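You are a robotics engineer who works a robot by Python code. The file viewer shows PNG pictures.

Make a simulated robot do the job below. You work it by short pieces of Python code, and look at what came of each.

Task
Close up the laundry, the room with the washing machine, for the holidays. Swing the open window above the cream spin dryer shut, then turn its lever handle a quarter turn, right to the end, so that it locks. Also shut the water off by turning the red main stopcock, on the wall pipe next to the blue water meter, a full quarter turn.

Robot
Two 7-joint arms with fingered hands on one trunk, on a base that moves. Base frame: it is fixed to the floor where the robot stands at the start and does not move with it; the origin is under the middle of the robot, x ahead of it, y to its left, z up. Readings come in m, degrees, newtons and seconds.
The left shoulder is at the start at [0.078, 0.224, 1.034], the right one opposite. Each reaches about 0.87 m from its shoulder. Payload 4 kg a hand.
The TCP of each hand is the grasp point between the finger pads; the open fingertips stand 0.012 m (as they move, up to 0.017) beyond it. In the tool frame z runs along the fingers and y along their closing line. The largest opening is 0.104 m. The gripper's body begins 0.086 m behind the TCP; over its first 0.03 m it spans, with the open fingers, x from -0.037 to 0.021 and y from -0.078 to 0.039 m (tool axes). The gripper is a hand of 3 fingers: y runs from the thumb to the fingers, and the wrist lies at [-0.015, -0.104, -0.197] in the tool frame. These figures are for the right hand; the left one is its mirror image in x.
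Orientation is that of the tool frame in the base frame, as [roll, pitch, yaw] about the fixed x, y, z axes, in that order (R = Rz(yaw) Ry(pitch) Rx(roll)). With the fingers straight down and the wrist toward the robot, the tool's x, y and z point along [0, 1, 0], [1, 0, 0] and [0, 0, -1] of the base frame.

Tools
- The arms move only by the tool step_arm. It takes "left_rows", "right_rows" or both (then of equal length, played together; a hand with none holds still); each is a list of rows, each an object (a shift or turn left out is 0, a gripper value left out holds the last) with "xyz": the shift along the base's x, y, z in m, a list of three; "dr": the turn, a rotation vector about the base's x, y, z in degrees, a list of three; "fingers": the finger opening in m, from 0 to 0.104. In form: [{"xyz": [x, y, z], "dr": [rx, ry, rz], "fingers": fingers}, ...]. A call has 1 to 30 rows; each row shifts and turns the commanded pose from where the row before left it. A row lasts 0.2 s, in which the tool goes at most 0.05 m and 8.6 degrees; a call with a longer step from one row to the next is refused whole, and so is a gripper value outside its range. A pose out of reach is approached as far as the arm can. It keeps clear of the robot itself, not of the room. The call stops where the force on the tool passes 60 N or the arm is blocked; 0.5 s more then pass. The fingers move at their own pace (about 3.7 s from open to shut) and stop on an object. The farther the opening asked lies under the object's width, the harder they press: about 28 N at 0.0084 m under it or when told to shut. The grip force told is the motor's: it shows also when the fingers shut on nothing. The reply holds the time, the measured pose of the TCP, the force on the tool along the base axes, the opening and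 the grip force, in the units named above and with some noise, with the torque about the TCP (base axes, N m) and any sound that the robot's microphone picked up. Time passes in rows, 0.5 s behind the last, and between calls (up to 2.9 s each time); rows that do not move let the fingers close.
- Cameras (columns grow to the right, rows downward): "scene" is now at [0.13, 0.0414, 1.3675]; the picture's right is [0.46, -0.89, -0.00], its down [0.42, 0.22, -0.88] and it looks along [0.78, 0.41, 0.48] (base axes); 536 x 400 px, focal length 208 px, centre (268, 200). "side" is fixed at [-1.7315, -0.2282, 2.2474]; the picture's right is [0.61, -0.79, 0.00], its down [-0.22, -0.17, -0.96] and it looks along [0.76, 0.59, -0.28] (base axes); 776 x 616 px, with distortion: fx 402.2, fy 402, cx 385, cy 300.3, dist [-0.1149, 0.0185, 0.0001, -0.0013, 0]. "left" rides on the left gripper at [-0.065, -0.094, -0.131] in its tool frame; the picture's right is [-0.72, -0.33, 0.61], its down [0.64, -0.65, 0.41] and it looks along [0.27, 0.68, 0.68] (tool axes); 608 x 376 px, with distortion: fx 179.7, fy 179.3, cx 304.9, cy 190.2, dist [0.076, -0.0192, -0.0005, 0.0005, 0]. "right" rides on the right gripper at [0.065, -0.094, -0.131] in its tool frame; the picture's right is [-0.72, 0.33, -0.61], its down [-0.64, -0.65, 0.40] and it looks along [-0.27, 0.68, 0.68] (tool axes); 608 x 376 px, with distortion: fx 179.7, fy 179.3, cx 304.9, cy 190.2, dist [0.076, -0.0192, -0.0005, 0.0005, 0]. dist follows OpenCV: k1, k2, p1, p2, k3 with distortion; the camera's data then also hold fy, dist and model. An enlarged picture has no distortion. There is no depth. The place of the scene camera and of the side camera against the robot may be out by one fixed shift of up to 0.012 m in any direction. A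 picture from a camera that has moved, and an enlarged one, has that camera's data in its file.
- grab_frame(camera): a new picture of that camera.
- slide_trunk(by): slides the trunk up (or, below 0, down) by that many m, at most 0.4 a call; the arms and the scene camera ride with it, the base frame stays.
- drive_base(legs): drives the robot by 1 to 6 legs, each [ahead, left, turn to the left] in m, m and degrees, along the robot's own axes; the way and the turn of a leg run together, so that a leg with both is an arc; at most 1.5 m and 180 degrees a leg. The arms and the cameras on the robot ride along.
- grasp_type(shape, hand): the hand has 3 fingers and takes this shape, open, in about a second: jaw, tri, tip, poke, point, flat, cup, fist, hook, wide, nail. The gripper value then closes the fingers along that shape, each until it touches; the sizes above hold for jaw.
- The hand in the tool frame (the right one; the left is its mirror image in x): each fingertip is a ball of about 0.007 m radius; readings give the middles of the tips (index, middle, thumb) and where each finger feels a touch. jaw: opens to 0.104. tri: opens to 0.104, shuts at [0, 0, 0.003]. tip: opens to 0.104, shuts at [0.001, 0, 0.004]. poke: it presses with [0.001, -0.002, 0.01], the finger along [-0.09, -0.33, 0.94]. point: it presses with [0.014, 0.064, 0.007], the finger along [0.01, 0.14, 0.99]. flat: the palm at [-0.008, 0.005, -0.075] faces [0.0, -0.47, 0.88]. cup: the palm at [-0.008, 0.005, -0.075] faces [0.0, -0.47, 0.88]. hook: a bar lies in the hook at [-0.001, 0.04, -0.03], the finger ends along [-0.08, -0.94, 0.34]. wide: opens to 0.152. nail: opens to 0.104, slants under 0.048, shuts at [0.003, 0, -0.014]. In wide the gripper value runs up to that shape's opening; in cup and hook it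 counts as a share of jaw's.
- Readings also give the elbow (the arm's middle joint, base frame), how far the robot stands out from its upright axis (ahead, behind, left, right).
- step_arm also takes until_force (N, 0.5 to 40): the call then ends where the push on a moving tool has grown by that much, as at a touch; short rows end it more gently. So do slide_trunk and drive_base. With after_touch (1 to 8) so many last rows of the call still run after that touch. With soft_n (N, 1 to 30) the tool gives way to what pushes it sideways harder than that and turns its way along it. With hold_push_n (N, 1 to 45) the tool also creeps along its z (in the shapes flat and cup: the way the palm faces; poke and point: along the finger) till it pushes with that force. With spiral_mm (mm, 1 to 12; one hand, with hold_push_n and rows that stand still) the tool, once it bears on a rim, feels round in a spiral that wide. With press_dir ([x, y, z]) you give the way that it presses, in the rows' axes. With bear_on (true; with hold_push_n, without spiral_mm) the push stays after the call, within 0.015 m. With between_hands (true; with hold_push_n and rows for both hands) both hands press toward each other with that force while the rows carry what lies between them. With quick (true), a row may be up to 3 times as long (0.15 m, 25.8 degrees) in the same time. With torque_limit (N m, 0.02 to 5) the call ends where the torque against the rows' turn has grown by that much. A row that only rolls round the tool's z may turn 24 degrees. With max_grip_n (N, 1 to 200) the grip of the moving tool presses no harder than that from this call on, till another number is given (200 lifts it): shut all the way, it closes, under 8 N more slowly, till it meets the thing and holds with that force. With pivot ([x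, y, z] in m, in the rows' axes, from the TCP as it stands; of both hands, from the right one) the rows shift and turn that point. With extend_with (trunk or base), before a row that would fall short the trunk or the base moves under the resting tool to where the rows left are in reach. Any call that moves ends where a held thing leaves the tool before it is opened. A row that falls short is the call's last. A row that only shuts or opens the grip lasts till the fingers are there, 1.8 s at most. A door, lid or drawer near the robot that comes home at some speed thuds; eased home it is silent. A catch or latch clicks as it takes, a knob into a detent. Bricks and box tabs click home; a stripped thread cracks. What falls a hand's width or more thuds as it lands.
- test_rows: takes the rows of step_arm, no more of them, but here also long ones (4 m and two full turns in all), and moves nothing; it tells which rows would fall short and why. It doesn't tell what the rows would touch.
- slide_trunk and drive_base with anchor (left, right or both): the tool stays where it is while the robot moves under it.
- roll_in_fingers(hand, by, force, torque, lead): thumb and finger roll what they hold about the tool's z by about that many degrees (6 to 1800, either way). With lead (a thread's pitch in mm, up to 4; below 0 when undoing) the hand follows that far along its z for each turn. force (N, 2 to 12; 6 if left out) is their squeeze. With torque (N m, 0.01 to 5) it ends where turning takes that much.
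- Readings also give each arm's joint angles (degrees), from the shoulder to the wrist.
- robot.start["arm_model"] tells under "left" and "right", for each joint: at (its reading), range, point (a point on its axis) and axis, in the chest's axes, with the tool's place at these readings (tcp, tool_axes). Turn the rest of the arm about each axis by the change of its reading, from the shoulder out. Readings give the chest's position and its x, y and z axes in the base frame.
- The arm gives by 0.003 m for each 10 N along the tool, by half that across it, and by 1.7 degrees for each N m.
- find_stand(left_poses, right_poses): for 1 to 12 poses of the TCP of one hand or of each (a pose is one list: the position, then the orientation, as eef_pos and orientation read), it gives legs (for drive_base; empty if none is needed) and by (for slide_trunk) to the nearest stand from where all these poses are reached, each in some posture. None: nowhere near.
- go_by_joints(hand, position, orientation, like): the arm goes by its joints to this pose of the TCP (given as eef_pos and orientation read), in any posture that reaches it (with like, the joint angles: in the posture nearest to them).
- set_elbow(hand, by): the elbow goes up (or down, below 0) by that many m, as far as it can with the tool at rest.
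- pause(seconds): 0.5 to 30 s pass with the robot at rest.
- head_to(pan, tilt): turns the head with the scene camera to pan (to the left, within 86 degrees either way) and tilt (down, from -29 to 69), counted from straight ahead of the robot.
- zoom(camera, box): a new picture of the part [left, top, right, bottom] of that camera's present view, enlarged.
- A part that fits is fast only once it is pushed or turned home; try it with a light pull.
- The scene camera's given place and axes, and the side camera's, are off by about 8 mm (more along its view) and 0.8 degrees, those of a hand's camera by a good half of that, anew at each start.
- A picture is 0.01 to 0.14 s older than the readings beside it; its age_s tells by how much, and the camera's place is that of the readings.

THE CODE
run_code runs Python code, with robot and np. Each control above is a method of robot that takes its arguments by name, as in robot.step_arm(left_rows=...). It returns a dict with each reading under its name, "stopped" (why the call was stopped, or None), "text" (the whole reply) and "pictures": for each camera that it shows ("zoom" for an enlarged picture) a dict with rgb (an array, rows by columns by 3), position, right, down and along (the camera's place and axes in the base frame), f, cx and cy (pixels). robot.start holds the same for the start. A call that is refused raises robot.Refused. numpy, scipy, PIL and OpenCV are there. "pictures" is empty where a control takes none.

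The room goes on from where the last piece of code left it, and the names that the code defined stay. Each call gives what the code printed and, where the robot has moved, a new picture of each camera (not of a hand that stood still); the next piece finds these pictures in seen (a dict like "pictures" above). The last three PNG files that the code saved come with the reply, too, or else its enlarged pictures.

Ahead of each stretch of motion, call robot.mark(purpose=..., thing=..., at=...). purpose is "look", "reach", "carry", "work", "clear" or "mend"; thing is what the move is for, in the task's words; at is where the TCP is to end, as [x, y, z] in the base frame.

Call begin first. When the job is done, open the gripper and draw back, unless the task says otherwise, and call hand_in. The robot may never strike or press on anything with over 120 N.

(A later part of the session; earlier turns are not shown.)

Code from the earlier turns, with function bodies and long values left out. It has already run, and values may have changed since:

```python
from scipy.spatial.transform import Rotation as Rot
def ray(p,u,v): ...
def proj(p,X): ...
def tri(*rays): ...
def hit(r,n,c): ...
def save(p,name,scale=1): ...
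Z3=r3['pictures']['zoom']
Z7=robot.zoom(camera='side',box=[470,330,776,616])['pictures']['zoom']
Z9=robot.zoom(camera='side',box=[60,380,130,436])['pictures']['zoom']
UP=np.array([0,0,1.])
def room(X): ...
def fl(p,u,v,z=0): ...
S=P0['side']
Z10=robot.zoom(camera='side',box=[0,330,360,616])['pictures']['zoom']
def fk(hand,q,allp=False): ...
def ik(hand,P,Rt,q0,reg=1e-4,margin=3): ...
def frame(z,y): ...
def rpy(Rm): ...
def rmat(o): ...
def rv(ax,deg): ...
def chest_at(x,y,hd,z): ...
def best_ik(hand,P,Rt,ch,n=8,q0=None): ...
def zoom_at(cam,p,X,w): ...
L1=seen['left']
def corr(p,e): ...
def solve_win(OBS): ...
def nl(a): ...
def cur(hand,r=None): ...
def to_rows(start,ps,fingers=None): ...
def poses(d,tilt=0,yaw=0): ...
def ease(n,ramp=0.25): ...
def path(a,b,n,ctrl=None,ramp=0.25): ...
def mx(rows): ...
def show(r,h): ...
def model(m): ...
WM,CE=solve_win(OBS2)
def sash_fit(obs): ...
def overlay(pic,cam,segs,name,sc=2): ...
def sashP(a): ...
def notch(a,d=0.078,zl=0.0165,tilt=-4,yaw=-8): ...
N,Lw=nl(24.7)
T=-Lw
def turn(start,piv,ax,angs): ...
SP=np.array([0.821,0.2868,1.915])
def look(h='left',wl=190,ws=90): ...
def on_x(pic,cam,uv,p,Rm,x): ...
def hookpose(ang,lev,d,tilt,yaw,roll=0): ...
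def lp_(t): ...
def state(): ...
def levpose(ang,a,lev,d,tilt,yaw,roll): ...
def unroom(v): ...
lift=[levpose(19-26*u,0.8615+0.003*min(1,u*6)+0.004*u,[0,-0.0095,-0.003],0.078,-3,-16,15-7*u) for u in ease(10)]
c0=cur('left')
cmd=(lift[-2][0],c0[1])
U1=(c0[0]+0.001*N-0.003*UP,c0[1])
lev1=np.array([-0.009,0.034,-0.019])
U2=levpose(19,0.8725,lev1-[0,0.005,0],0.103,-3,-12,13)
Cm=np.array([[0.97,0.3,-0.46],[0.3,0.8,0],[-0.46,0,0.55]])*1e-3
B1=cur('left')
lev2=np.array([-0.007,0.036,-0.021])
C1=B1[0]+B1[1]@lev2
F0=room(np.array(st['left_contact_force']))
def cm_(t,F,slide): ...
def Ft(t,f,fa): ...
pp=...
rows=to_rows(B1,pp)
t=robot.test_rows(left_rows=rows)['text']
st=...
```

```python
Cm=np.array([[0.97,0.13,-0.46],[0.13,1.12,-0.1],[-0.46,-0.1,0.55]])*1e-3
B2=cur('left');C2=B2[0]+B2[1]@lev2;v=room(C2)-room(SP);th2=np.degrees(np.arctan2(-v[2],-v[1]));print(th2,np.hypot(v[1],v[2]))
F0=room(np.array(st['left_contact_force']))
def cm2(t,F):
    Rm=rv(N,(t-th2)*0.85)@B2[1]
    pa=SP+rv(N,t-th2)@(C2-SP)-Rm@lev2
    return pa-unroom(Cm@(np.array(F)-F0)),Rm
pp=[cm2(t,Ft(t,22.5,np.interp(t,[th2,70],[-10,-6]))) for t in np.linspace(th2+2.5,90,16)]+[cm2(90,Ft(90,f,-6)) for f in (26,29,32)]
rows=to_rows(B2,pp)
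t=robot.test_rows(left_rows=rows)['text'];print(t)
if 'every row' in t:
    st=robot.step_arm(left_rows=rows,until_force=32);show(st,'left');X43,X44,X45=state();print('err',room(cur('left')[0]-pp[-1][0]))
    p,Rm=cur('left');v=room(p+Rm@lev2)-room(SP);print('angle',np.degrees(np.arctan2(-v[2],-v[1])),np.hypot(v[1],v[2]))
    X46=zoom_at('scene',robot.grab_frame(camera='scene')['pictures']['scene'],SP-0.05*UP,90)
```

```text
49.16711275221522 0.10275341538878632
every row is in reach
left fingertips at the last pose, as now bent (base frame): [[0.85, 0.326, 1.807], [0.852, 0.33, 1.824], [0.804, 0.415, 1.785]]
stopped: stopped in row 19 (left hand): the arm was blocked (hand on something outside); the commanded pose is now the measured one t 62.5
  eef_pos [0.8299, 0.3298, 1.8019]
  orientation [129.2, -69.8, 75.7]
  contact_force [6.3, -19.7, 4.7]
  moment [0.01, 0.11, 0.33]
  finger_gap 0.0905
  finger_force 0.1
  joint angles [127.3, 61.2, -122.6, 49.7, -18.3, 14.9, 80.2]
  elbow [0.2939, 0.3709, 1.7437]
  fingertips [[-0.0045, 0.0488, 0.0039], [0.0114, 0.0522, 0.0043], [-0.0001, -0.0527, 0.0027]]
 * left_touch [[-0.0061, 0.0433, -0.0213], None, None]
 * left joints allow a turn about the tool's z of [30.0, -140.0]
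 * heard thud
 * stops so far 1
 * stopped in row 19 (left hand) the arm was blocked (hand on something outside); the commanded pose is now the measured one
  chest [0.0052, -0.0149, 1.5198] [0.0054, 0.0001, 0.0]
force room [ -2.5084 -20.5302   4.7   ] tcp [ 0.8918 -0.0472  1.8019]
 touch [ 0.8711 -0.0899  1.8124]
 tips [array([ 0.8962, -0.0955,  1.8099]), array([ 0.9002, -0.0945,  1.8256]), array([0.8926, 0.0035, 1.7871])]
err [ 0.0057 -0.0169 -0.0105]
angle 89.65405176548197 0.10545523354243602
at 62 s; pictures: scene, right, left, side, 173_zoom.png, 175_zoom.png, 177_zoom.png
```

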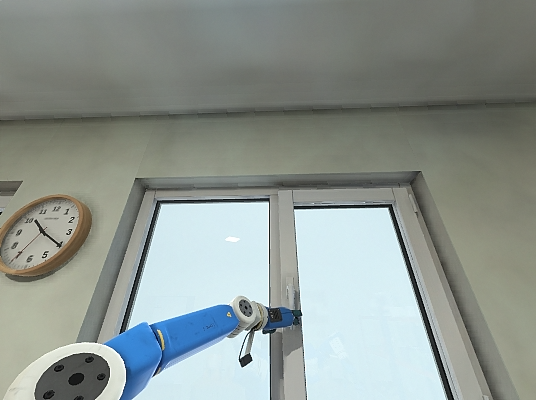

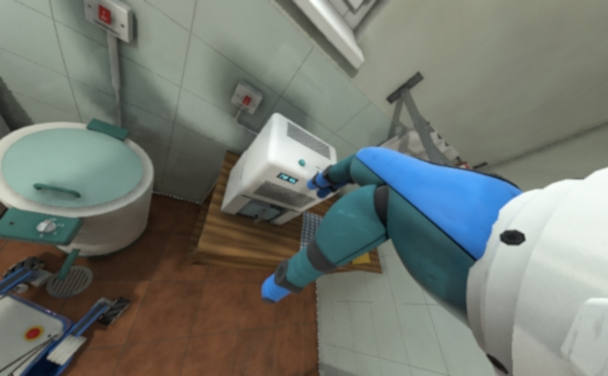

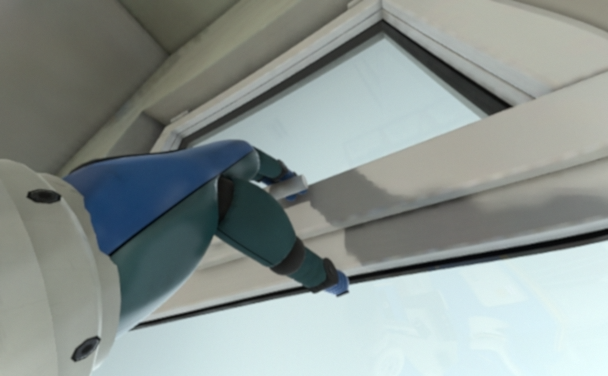

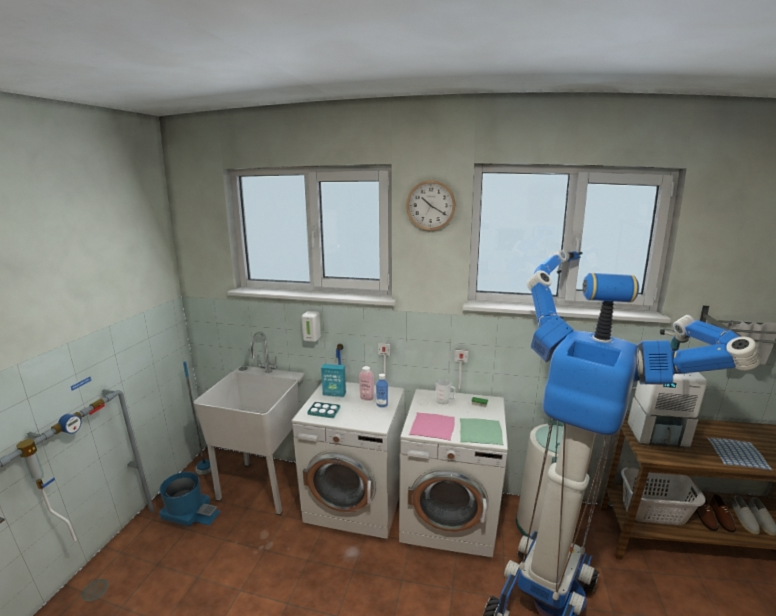

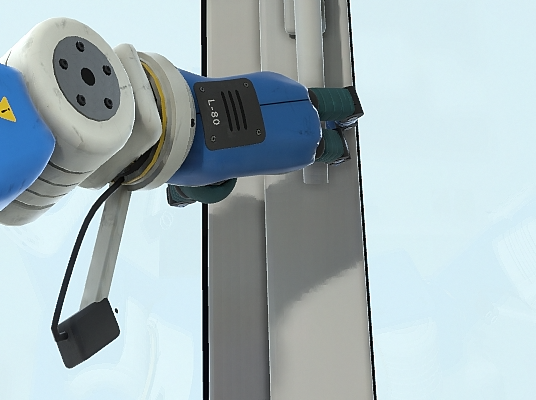

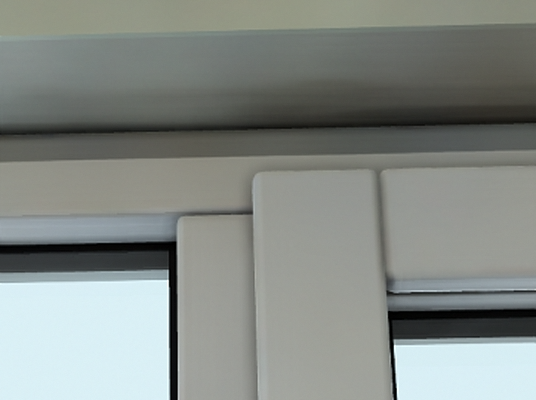

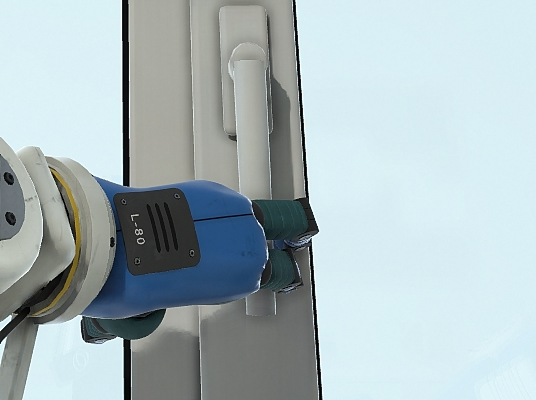

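```python
Sc=corr(S,CE['side']);Z9c=corr(Z9,CE['side']);Z10c=corr(Z10,CE['side']);Z3c=corr(Z3,CE['side'])
for nm,(p_,u,v) in {'wall1':(Z10c,80,611),'wall2':(Z10c,262,434),'wall3':(Z10c,345,355),'pipe':(Z10c,370,351),'bucket':(Z10c,445,378),'bucket2':(Z10c,487,373),'wm2':(corr(Z7,CE['side']),127,427),'wm1':(Z10c,665,360),'shelf':(corr(Z7,CE['side']),378,448)}.items():
    print(nm,room(hit(ray(p_,u,v),UP,0)))
bp=room(hit(ray(Z10c,370,351),UP,0))[1]
for nm,(p_,u,v,db) in {'valve':(Z9c,425,255,0),'lever root':(Z9c,500,267,-0.04),'lever tip':(Z9c,340,357,-0.04),'meter':(Z3c,355,283,0),'elbow':(Z3c,603,152,0),'filter':(Z3c,152,400,0),'thing':(Z10c,36,397,-0.2)}.items():
    print(nm,room(hit(ray(p_,u,v),T,bp+db)))
print('side cam',room(S['position']))
Z11=robot.zoom(camera='side',box=[0,420,200,616])['pictures']['zoom']
Z12=robot.zoom(camera='side',box=[460,500,640,616])['pictures']['zoom']
```

```text
wall1 [-0.8247  2.7539  0.    ]
wall2 [-0.3065  2.7585  0.    ]
wall3 [0.0213 2.7549 0.    ]
pipe [0.0577 2.677  0.    ]
bucket [0.0179 2.3124 0.    ]
bucket2 [0.0704 2.1767 0.    ]
wm2 [0.2621 0.2771 0.    ]
wm1 [0.2673 1.5626 0.    ]
shelf [ 0.3672 -0.5191  0.    ]
valve [-0.1139  2.677   1.0015]
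lever root [-0.0998  2.637   0.9896]
lever tip [-0.206   2.637   0.9918]
meter [-0.3247  2.677   0.996 ]
elbow [0.0625 2.677  0.9785]
filter [-0.5679  2.677   0.9949]
thing [-0.8659  2.477   0.8515]
side cam [-1.6684  0.5162  2.2474]
at 62 s; pictures: 179_zoom.png, 180_zoom.png
```

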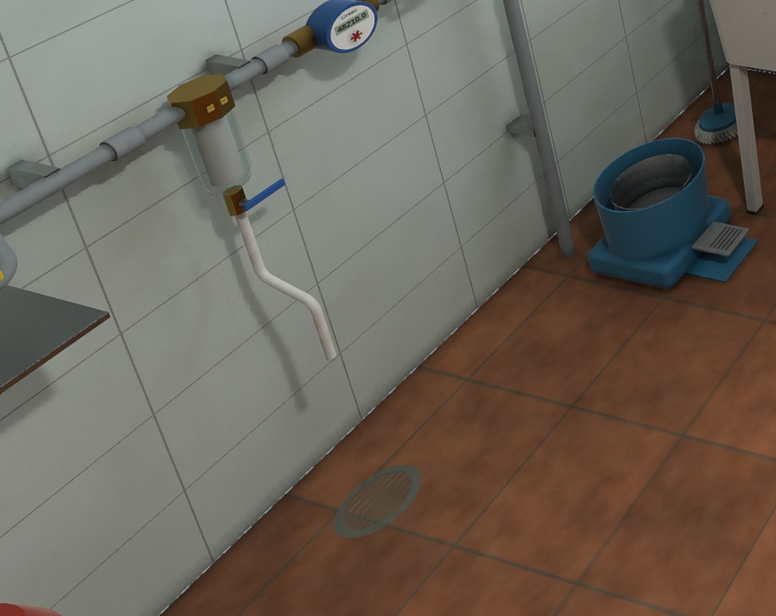

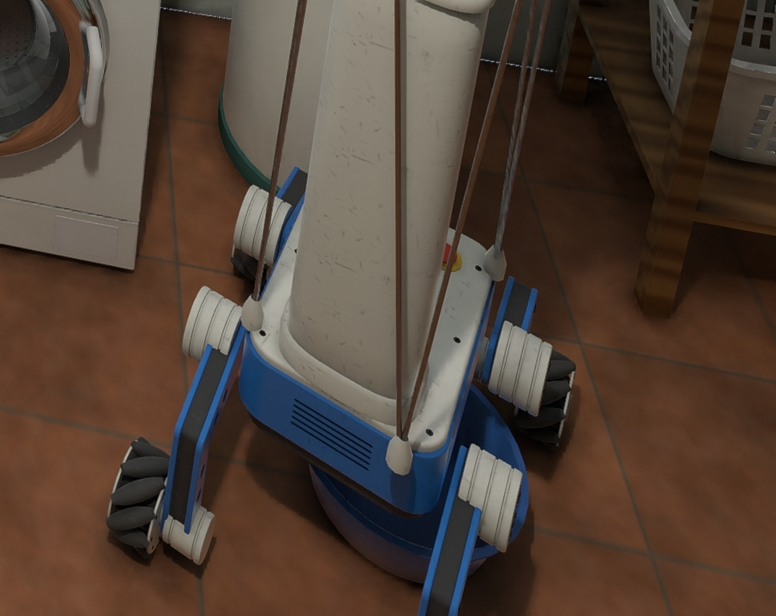

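```python
Z12c=corr(Z12,CE['side'])
for z in (0,0.06,0.12,0.18):
    print(z,[hit(ray(Z12c,u,v),UP,z)[:2] for u,v in ((310,463),(527,490),(478,392),(420,580),(420,552),(360,520),(500,555))])
print('wheels',[hit(ray(Z12c,u,v),UP,0.075)[:2] for u,v in ((137,497),(548,400),(192,535))])
Z13=robot.zoom(camera='side',box=[510,550,610,616])['pictures']['zoom']
Z14=robot.zoom(camera='right',box=[0,240,220,376])['pictures']['zoom']
save(L1['rgb'][230:376,450:608],'l1c.png',5);save(Z13,'z13.png');save(Z14,'z14.png',1.5)
```

```text
0 [array([-0.0102,  0.0447]), array([ 0.1392, -0.209 ]), array([ 0.2464, -0.1244]), array([-0.0723, -0.1173]), array([-0.0364, -0.1089]), array([-0.0446, -0.0331]), array([ 0.0258, -0.1959])]
0.06 [array([-0.0564,  0.0373]), array([ 0.0891, -0.2096]), array([ 0.1934, -0.1273]), array([-0.1168, -0.1203]), array([-0.0819, -0.1122]), array([-0.0899, -0.0384]), array([-0.0213, -0.1968])]
0.12 [array([-0.1026,  0.0299]), array([ 0.0389, -0.2103]), array([ 0.1403, -0.1301]), array([-0.1613, -0.1234]), array([-0.1274, -0.1155]), array([-0.1351, -0.0437]), array([-0.0685, -0.1978])]
0.18 [array([-0.1487,  0.0225]), array([-0.0113, -0.2109]), array([ 0.0873, -0.133 ]), array([-0.2059, -0.1265]), array([-0.1728, -0.1188]), array([-0.1803, -0.0491]), array([-0.1156, -0.1988])]
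wheels [array([-0.256 ,  0.2086]), array([ 0.229 , -0.2104]), array([-0.2562,  0.1322])]
at 62 s; pictures: l1c.png, z13.png, z14.png
```

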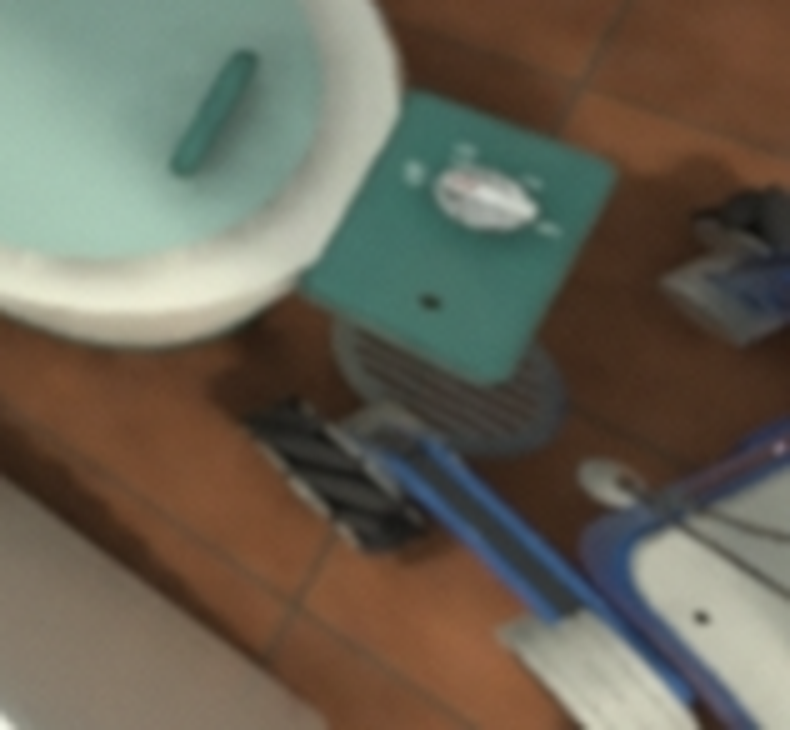

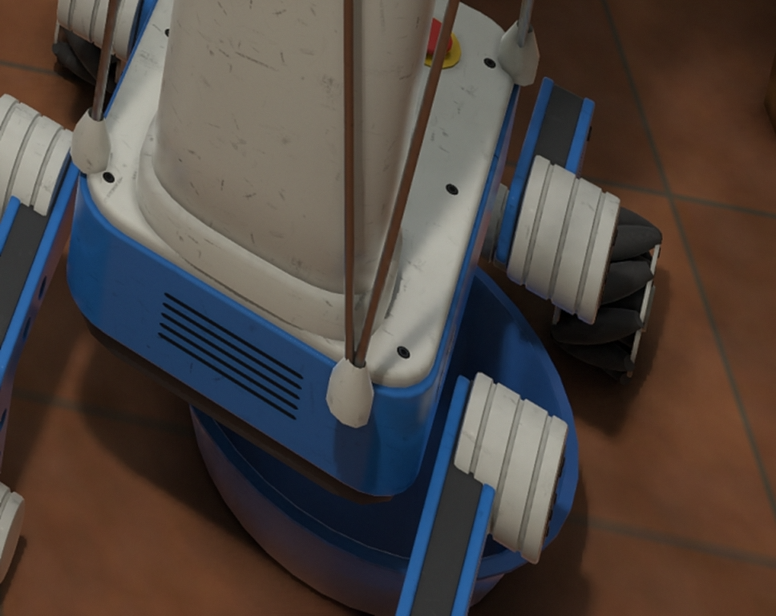

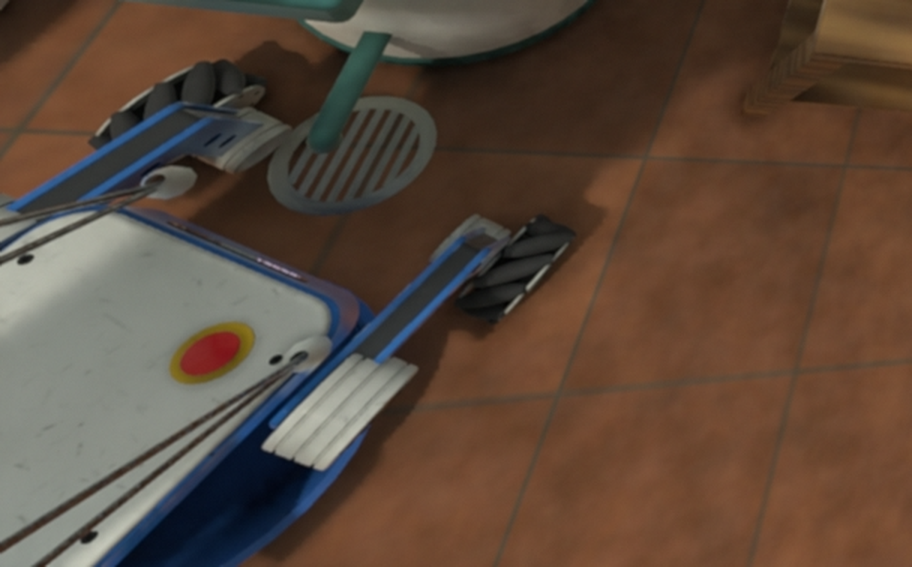

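```python
R2=robot.grab_frame(camera='right')['pictures']['right']
c0=cur('left')
cmd=(c0[0]-unroom(Cm@room(np.array(st['left_contact_force']))),c0[1])
V1=(c0[0]-0.012*T-0.004*N,c0[1])
Rdown=rmat([180,0,90])
V2=(np.array([0.42,0.30,1.47]),Rdown)
pp=path(cmd,V1,5)
n=22;us=ease(n);w=Rot.from_matrix(Rdown@c0[1].T).as_rotvec();ctrl=V1[0]-0.30*N+0.04*T
for u in us:
    ur=max(0,(u-0.08)/0.92)
    pp.append(((1-u)**2*V1[0]+2*u*(1-u)*ctrl+u*u*V2[0],Rot.from_rotvec(w*ur).as_matrix()@c0[1]))
rows=to_rows(cmd,pp,0.104);print(mx(rows),np.degrees(np.linalg.norm(w)))
t=robot.test_rows(left_rows=rows)['text'];print(t)
if 'every row' in t:
    robot.mark(purpose='clear',thing='window lever handle',at=[float(v) for v in V2[0]])
    st=robot.step_arm(left_rows=rows);show(st,'left');print(st['stands out'])
    Pn=robot.grab_frame(camera='scene')['pictures']['scene']
    X47=zoom_at('scene',Pn,SP-0.05*UP,90);X48=zoom_at('scene',Pn,sashP(25)['stf'],60)
    X49=robot.zoom(camera='side',box=[540,150,720,330])['pictures']['zoom']
```

```text
(np.float64(0.03482086560875843), np.float64(5.487326731508072)) 90.4111906198655
left hand would fall short: row 17, 18, 19, 20, 21, 22, 23, 24, 25, 26, 27 (row 17: joint 6, 7 at its end (1 is at the shoulder); short by 0.011 m and 2.0 degrees; another posture of the arm reaches the last pose; with extend_with the robot looks for a place from which the rows are in reach)
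left fingertips at the last pose, as now bent (base frame): [[0.47, 0.291, 1.471], [0.473, 0.307, 1.471], [0.368, 0.295, 1.472]]
at 62 s; pictures: scene, side
```

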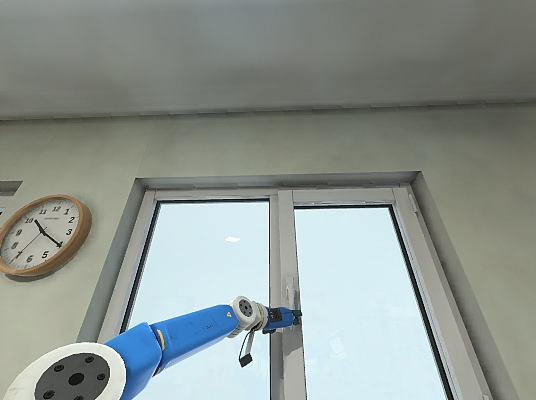

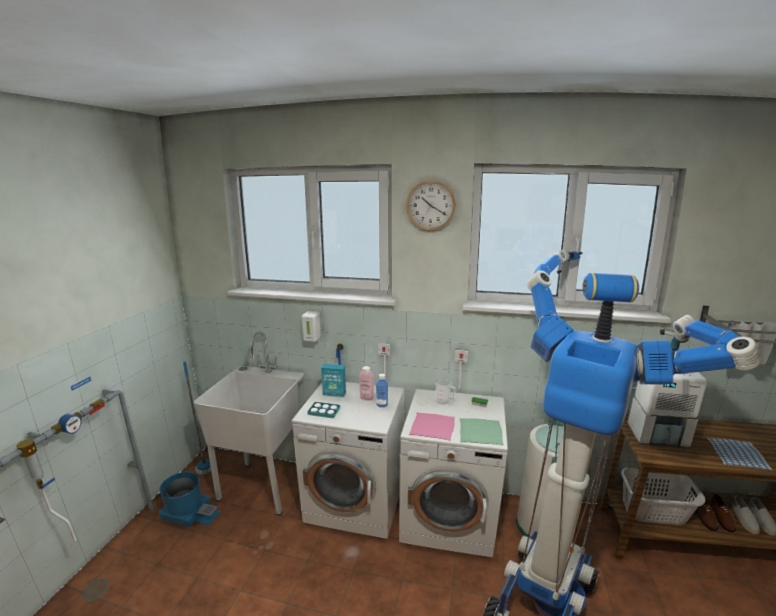

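```python
def slerp(Ra,Rb,u): return Rot.from_rotvec(Rot.from_matrix(Rb@Ra.T).as_rotvec()*u).as_matrix()@Ra
def restpath(V2,Rmid,n=22):
    pp=path(cmd,V1,5)
    for u in ease(n):
        ur=max(0,(u-0.08)/0.92)
        Rr=slerp(c0[1],V2[1],ur) if Rmid is None else slerp(slerp(c0[1],Rmid,ur),slerp(Rmid,V2[1],ur),ur)
        pp.append(((1-u)**2*V1[0]+2*u*(1-u)*ctrl+u*u*V2[0],Rr))
    return pp
Rf=frame([1,0,0],UP)
opts={'down via fwd':((np.array([0.44,0.32,1.47]),Rdown),rv([0,1,0],20)@Rf),
 'tilt60 via fwd':((np.array([0.48,0.26,1.47]),rv([0,1,0],60)@Rf),rv([0,1,0],10)@Rf),
 'tilt60':((np.array([0.48,0.26,1.47]),rv([0,1,0],60)@Rf),None),
 'tilt40':((np.array([0.50,0.22,1.47]),rv([0,1,0],40)@Rf),None),
 'same':((np.array([0.50,0.12,1.50]),c0[1]),None)}
for k,(V2,Rmid) in opts.items():
    pp=restpath(V2,Rmid);rows=to_rows(cmd,pp,0.104)
    q=np.array(st['left_joint angles']);els=[]
    for P_,R_ in pp:
        q,e=ik('left',P_-np.array([0.003,0,1.52]),R_,q);els.append(fk('left',q,True)[2][3])
    print(k,np.round(mx(rows),3),np.round(q),round(e,4),els[-1],robot.test_rows(left_rows=rows)['text'].split('\n')[0][:200])
```

```text
down via fwd [0.034 7.497] [ 160.  118. -142.  134.   83.  -72.   45.] 0.0 [0.083  0.5295 0.0902] every row is in reach
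tilt60 via fwd [0.032 7.597] [ 150.  108. -144.  141.   43.  -49.   79.] 0.0429 [0.1049 0.519  0.1316] left hand would fall short: row 21, 22, 23, 24, 25, 27 (row 21: joint 3, 4 at its end (1 is at the shoulder); short by 0.012 m and 1.0 degrees; the last pose is in reach with the trunk moved by -0.05 
tilt60 [0.032 4.618] [  35.    6.   30.  141. -161.  112.  169.] 0.049 [ 0.2831  0.248  -0.2425] left hand would fall short: row 20, 21, 22, 23, 25, 27 (row 20: joint 6, 7 at its end (1 is at the shoulder); short by 0.02 m and 3.0 degrees; the last pose is in reach with the trunk moved by -0.05 m
tilt40 [0.032 4.319] [  18.   -0.   18.  141. -161.   73.  169.] 0.0688 [ 0.1952  0.2255 -0.2954] left hand would fall short: row 20, 21, 22, 23, 24, 25, 26, 27 (row 20: joint 5, 7 at its end (1 is at the shoulder); short by 0.009 m and 1.0 degrees; the last pose is in reach with the trunk moved b
same [0.031 0.   ] [  50.   51.  -29.  141. -161.   83.  169.] 0.0751 [ 0.3113  0.425  -0.0924] left hand would fall short: row 22, 23, 24, 25, 26, 27 (row 22: joint 4 at its end (1 is at the shoulder); short by 0.026 m and 0.0 degrees; the last pose is in reach with the trunk moved by -0.1 m; w
at 62 s; pictures: scene, side
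```

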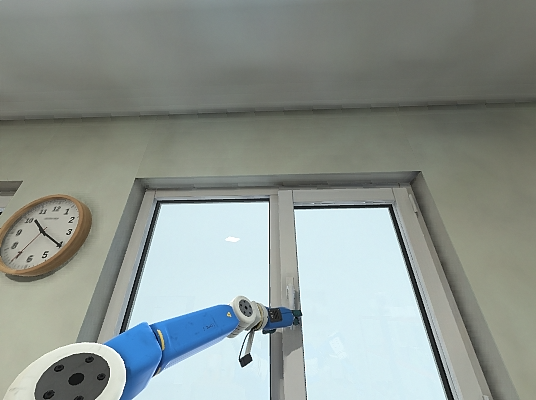

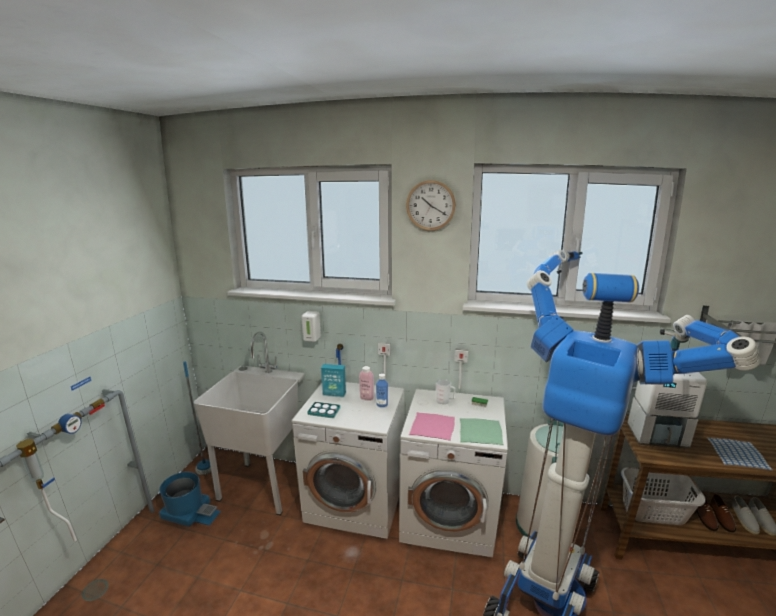

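```python
V2,Rmid=opts['down via fwd'];rows=to_rows(cmd,restpath(V2,Rmid),0.104)
robot.mark(purpose='clear',thing='window lever handle',at=[float(v) for v in V2[0]])
st=robot.step_arm(left_rows=rows);show(st,'left');print(st['stands out'])
Pn=robot.grab_frame(camera='scene')['pictures']['scene']
X47=zoom_at('scene',Pn,SP-0.05*UP,90);X48=zoom_at('scene',Pn,sashP(25)['stf']+0.25*nl(25)[1],170)
X49=robot.zoom(camera='side',box=[540,150,720,330])['pictures']['zoom']
```

```text
stopped: None t 69.3
  eef_pos [0.4402, 0.3158, 1.476]
  orientation [-179.8, -0.2, 90.3]
  contact_force [-0.3, 0.5, 0.4]
  moment [-0.04, 0.02, -0.04]
  finger_gap 0.0989
  finger_force 0.1
  joint angles [136.3, 114.4, -117.1, 135.1, 86.7, -69.3, 47.1]
  elbow [0.0827, 0.5256, 1.632]
  fingertips [[-0.006, 0.0581, 0.0035], [0.0113, 0.0593, 0.0039], [-0.0001, -0.0595, 0.0017]]
 * left joints allow a turn about the tool's z of [210.0, -140.0]
 * stops so far 1
  chest [0.0015, 0.0005, 1.5201] [0.0054, -0.0003, 0.0]
[0.516, 0.343, 0.603, 0.588]
at 69 s; pictures: scene, right, left, side, 194_zoom.png, 195_zoom.png, 196_zoom.png
```

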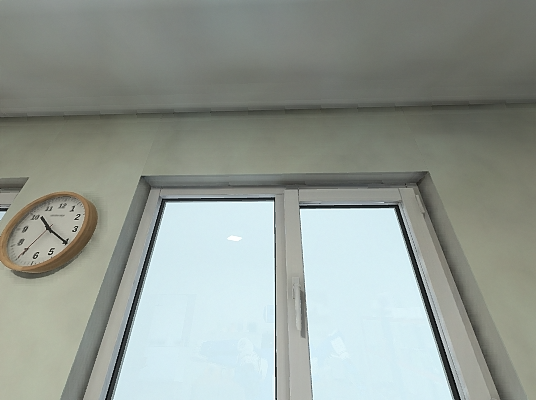

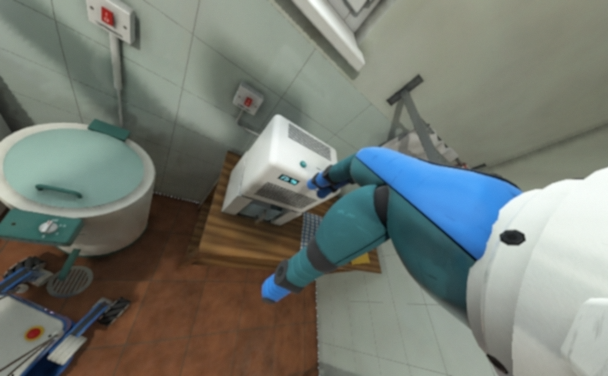

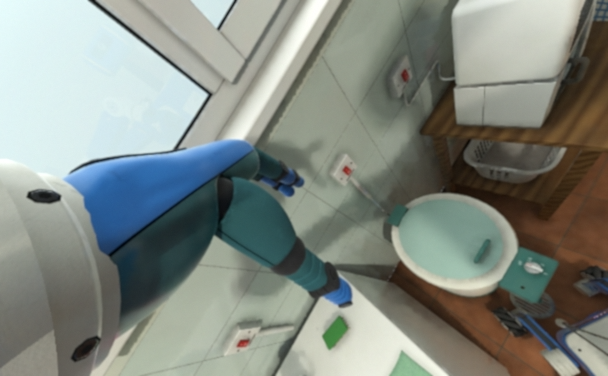

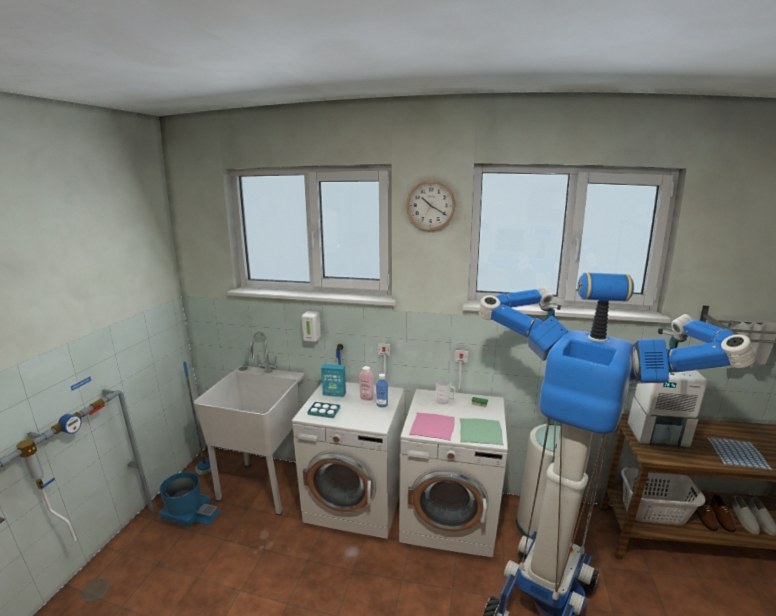

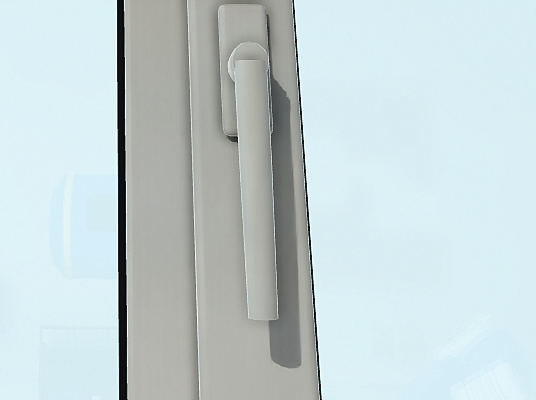

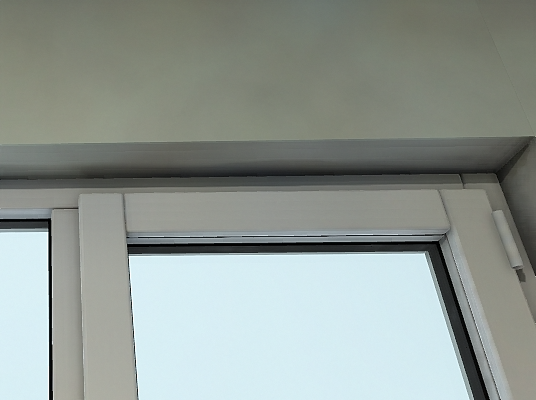

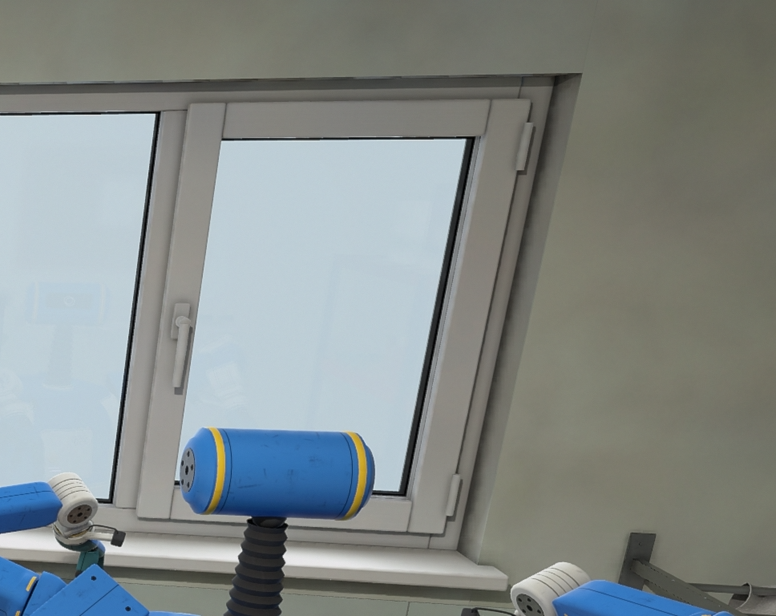

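```python
RH=robot.zoom(camera='right',box=[0,235,170,376])['pictures']['zoom']
LH=robot.zoom(camera='left',box=[450,240,608,376])['pictures']['zoom']
save(RH,'rh.png',2);save(LH,'lh.png',2)
```

```text
at 69 s; pictures: rh.png, lh.png
```

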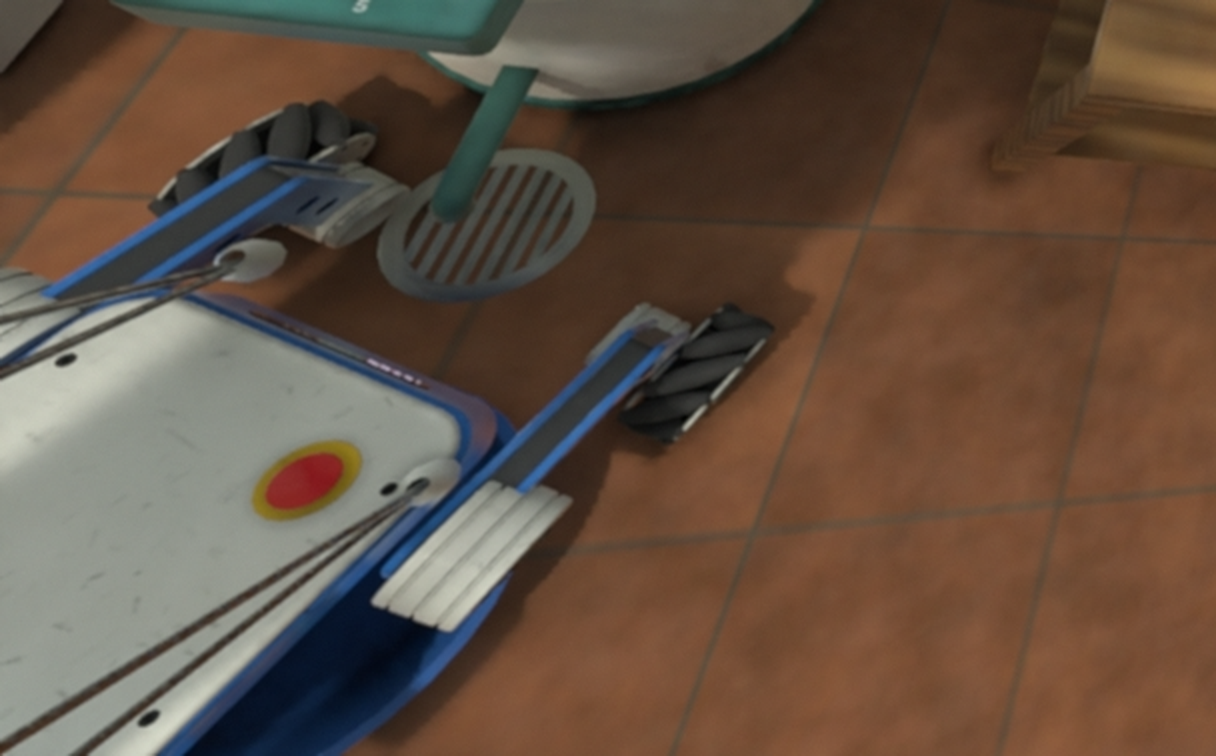

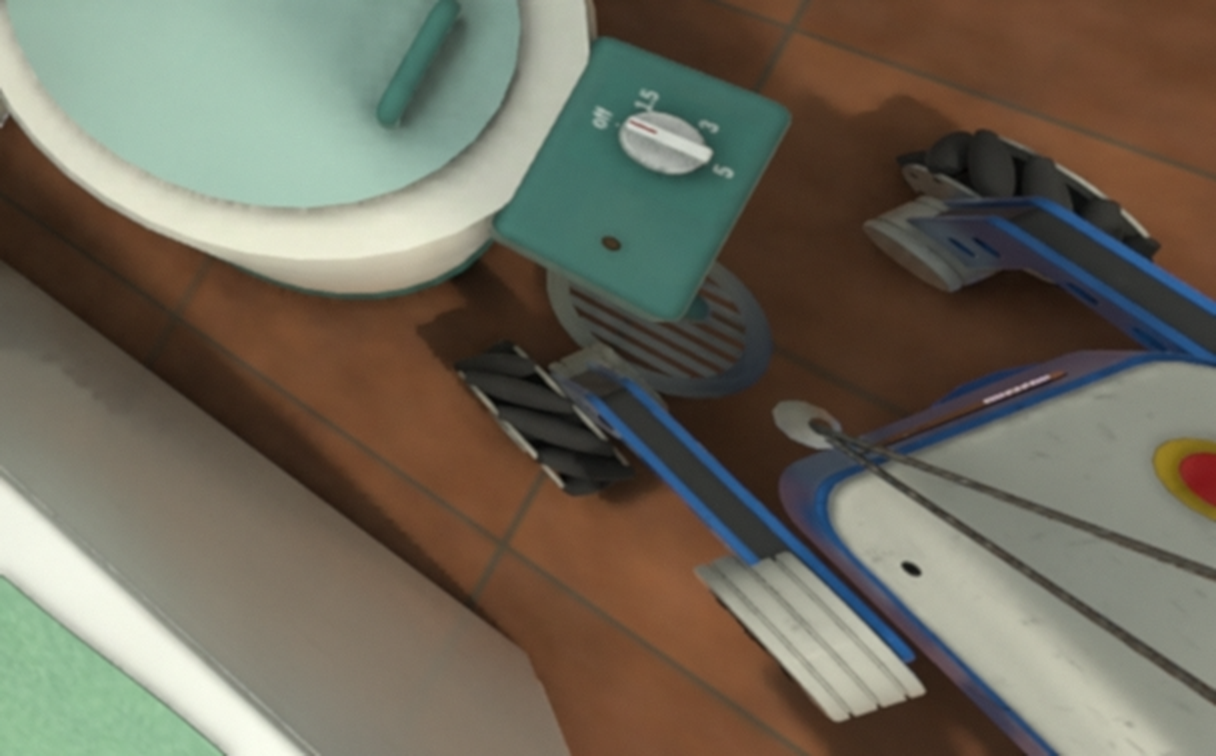

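```python
robot.mark(purpose='reach',thing='red main stopcock',at=[0.40,-0.30,1.06])
st=robot.slide_trunk(by=-0.4);show(st,'right')
RL=robot.zoom(camera='right',box=[0,235,170,376])['pictures']['zoom']
LL=robot.zoom(camera='left',box=[450,240,608,376])['pictures']['zoom']
save(RL,'rl.png',2);save(LL,'ll.png',2)
```

```text
stopped: None t 74.5
  eef_pos [0.3989, -0.299, 1.0627]
  orientation [-179.9, 0.0, 90.0]
  contact_force [-0.3, 0.4, -0.6]
  moment [-0.03, 0.02, 0.02]
  finger_gap 0.1034
  finger_force 0.0
  joint angles [65.9, 123.4, -46.2, 143.2, -84.0, 59.0, -130.3]
  elbow [0.0337, -0.5086, 1.2693]
  fingertips [[0.0056, 0.0586, 0.0034], [-0.011, 0.0588, 0.004], [0.0007, -0.0585, 0.0021]]
 * stops so far 1
  chest [0.0005, 0.0007, 1.1193] [0.0054, -0.0003, 0.0]
at 74 s; pictures: scene, right, left, side, rl.png, ll.png
```

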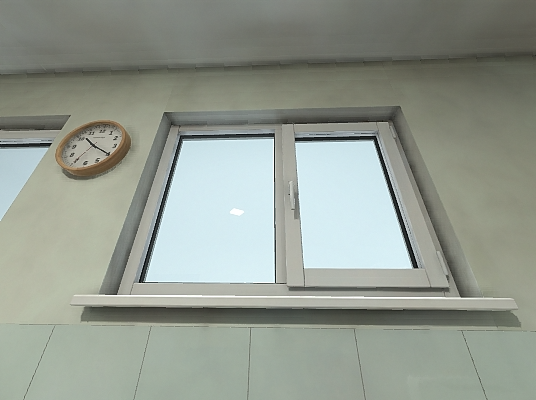

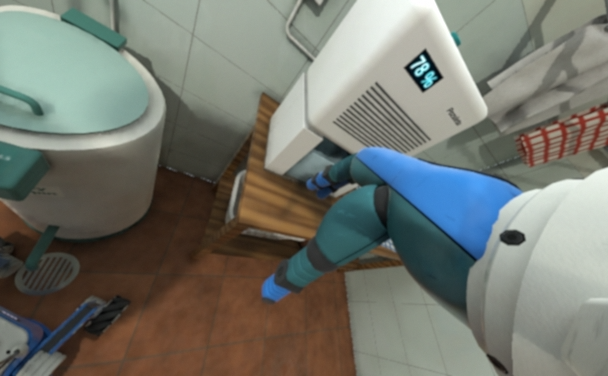

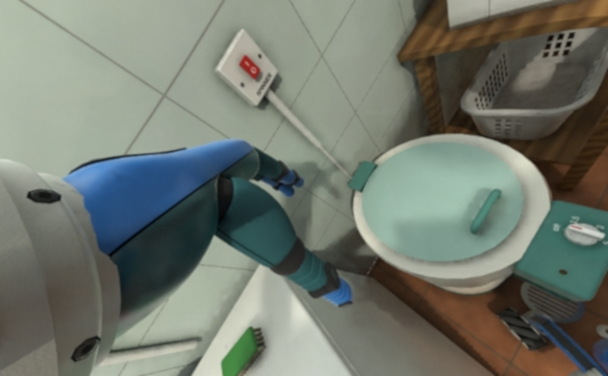

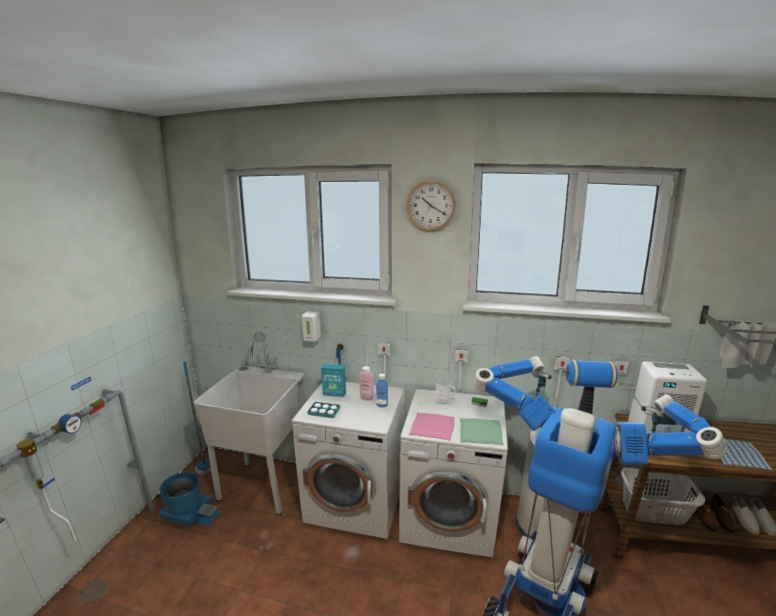

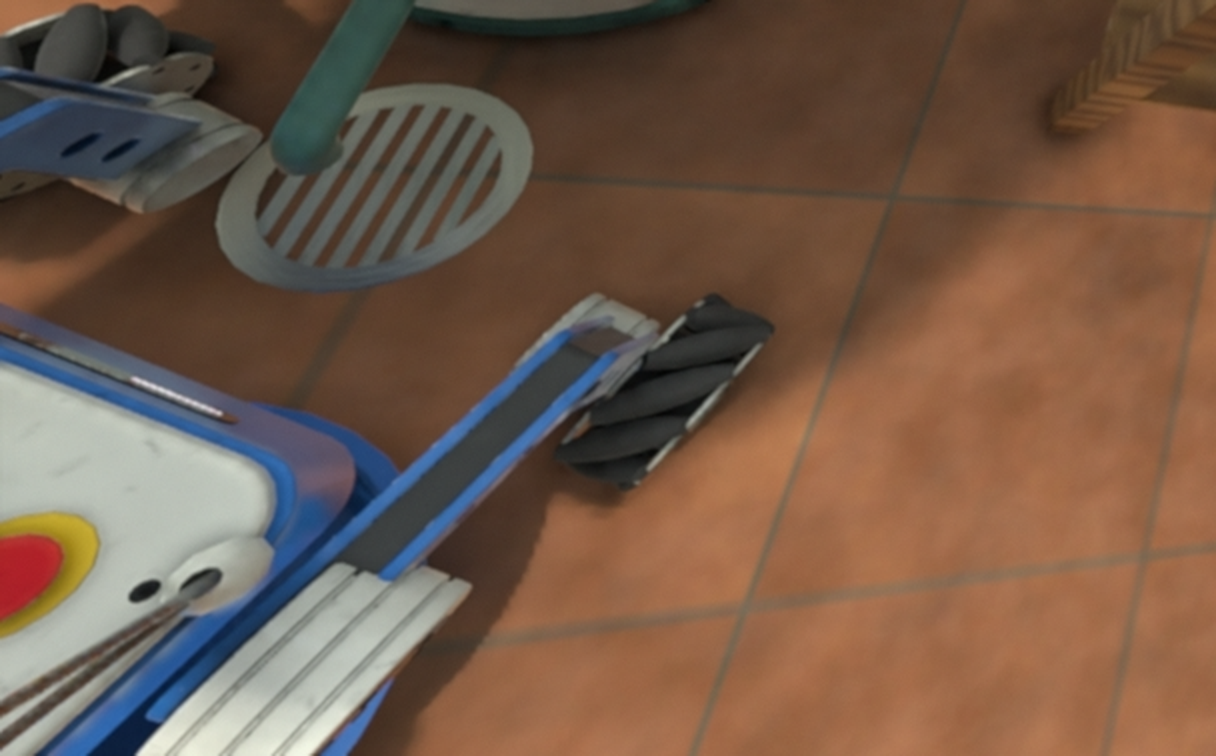

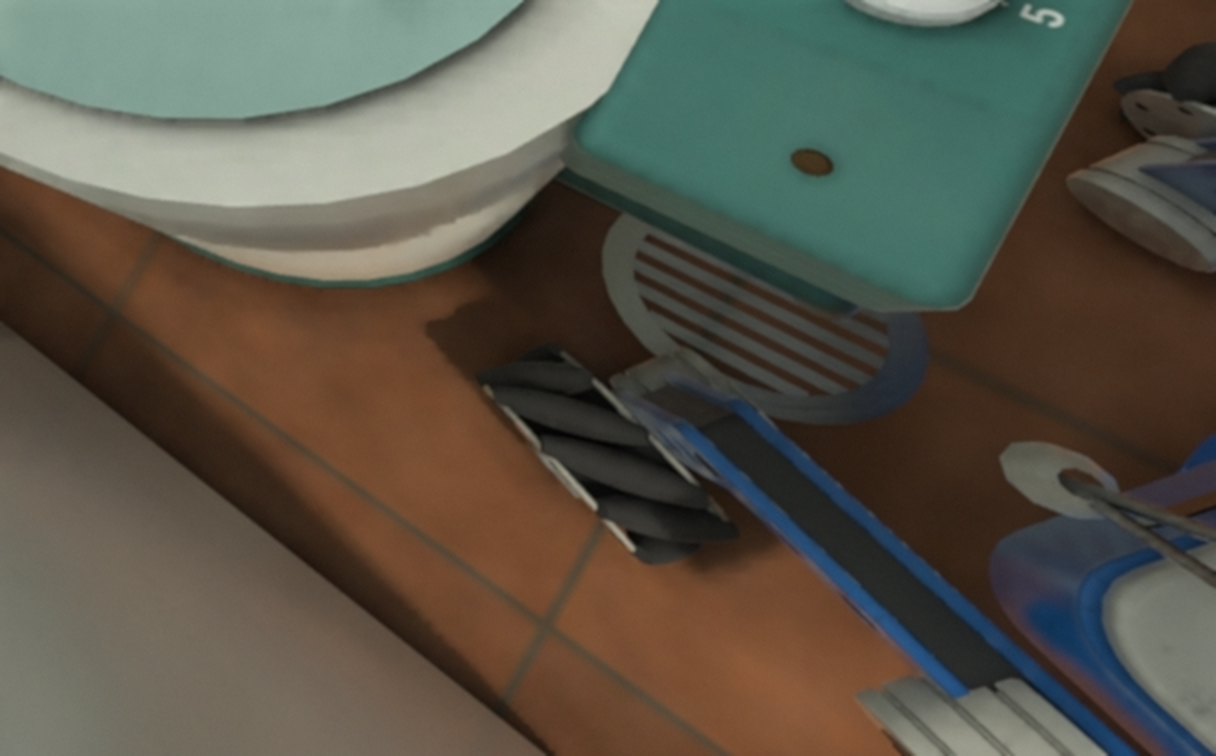

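```python
RHc,RLc,LHc,LLc=corr(RH,CE['right']),corr(RL,CE['right']),corr(LH,CE['left']),corr(LL,CE['left'])
def t2(*o): return tri(*[ray(p_,u/2,v/2) for p_,u,v in o])
print('spout tip',t2((RHc,451,205),(RLc,303,143),(LHc,697,308)))
print('drain',t2((RHc,487,224),(RLc,375,187),(LHc,660,315)))
print('FL knee',t2((RHc,285,170),(LHc,612,392),(LLc,718,422)))
print('FR knee',t2((RHc,645,340),(RLc,585,350),(LHc,1012,210)))
print('FL motor',t2((RHc,371,217),(RLc,200,172),(LHc,640,378)))
print('FR motor',t2((LHc,908,257),(LLc,1145,223),(RHc,615,332),(RLc,556,330)))
print('estop',t2((RHc,305,482),(LHc,1225,485)))
print('tile cross',t2((RHc,865,227),(RLc,893,196)))
for nm,p_,uv in (('FR',RHc,((727,304),(775,327),(621,417),(670,442))),('FR',RLc,((713,294),(775,327),(556,455),(632,488))),('FL',LHc,((510,343),(457,366),(633,470),(566,492))),('FL',LLc,((553,346),(478,378),(738,533),(645,560))),('FRmotor',RLc,((597,293),(515,368)))):
    print(nm,[hit(ray(p_,u/2,v/2),UP,0.076)[:2] for u,v in uv])
print('panel',t2((LHc,680,318),(LLc,965,305),(RHc,105,0)),t2((LHc,790,112),(RHc,485,45)))
print('dryer base',[hit(ray(p_,u/2,v/2),UP,0.01)[:2] for p_,u,v in ((RHc,430,62),(RHc,590,109),(RHc,720,80),(RHc,815,8),(LHc,240,272),(LHc,350,297),(LHc,440,282),(LHc,490,243))])
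print('wm corner',hit(ray(LHc,528/2,655/2),UP,0),'shelf',hit(ray(RHc,995/2,168/2),UP,0))
Z15=robot.zoom(camera='side',box=[522,566,592,616])['pictures']['zoom']
im=Z15['rgb'].astype(float);im=255*(im/255)**0.55;save(np.clip(im,0,255).astype(np.uint8),'z15.png',1.5)
```

```text
spout tip (array([0.2818, 0.0495, 0.2202]), [0.0055, 0.0074, 0.0129])
drain (array([0.2767, 0.0509, 0.034 ]), [0.0071, 0.0053, 0.0123])
FL knee (array([0.2521, 0.1492, 0.2416]), [0.0103, 0.0062, 0.0042])
FR knee (array([ 0.2572, -0.1528,  0.2378]), [0.006, 0.0038, 0.0098])
FL motor (array([0.2475, 0.1109, 0.0907]), [0.0065, 0.0059, 0.0121])
FR motor (array([ 0.2464, -0.1159,  0.0869]), [0.0104, 0.0083, 0.0082, 0.0105])
estop (array([ 0.1193, -0.0611,  0.3544]), [0.0072, 0.0072])
tile cross (array([ 0.4286, -0.2304,  0.0236]), [0.0008, 0.0008])
FR [array([ 0.3108, -0.1777]), array([ 0.3115, -0.2313]), array([ 0.201 , -0.1785]), array([ 0.1992, -0.2302])]
FR [array([ 0.3123, -0.1775]), array([ 0.3113, -0.23  ]), array([ 0.1996, -0.177 ]), array([ 0.1997, -0.2313])]
FL [array([0.2929, 0.1733]), array([0.2942, 0.2259]), array([0.1827, 0.1722]), array([0.1863, 0.2294])]
FL [array([0.2967, 0.175 ]), array([0.2982, 0.2287]), array([0.1833, 0.1744]), array([0.1872, 0.2285])]
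FRmotor [array([ 0.2837, -0.1164]), array([ 0.2303, -0.1149])]
panel (array([0.3007, 0.1323, 0.7202]), [0.0039, 0.0017, 0.0051]) (array([0.3578, 0.009 , 0.7031]), [0.0065, 0.0065])
dryer base [array([0.3767, 0.2164]), array([0.4049, 0.078 ]), array([0.4862, 0.0096]), array([ 0.6005, -0.0012]), array([0.4434, 0.3372]), array([0.379 , 0.2608]), array([0.3567, 0.179 ]), array([0.3667, 0.1138])]
wm corner [0.0908 0.356  0.    ] shelf [ 0.5516 -0.3059  0.    ]
at 74 s; pictures: z15.png
```

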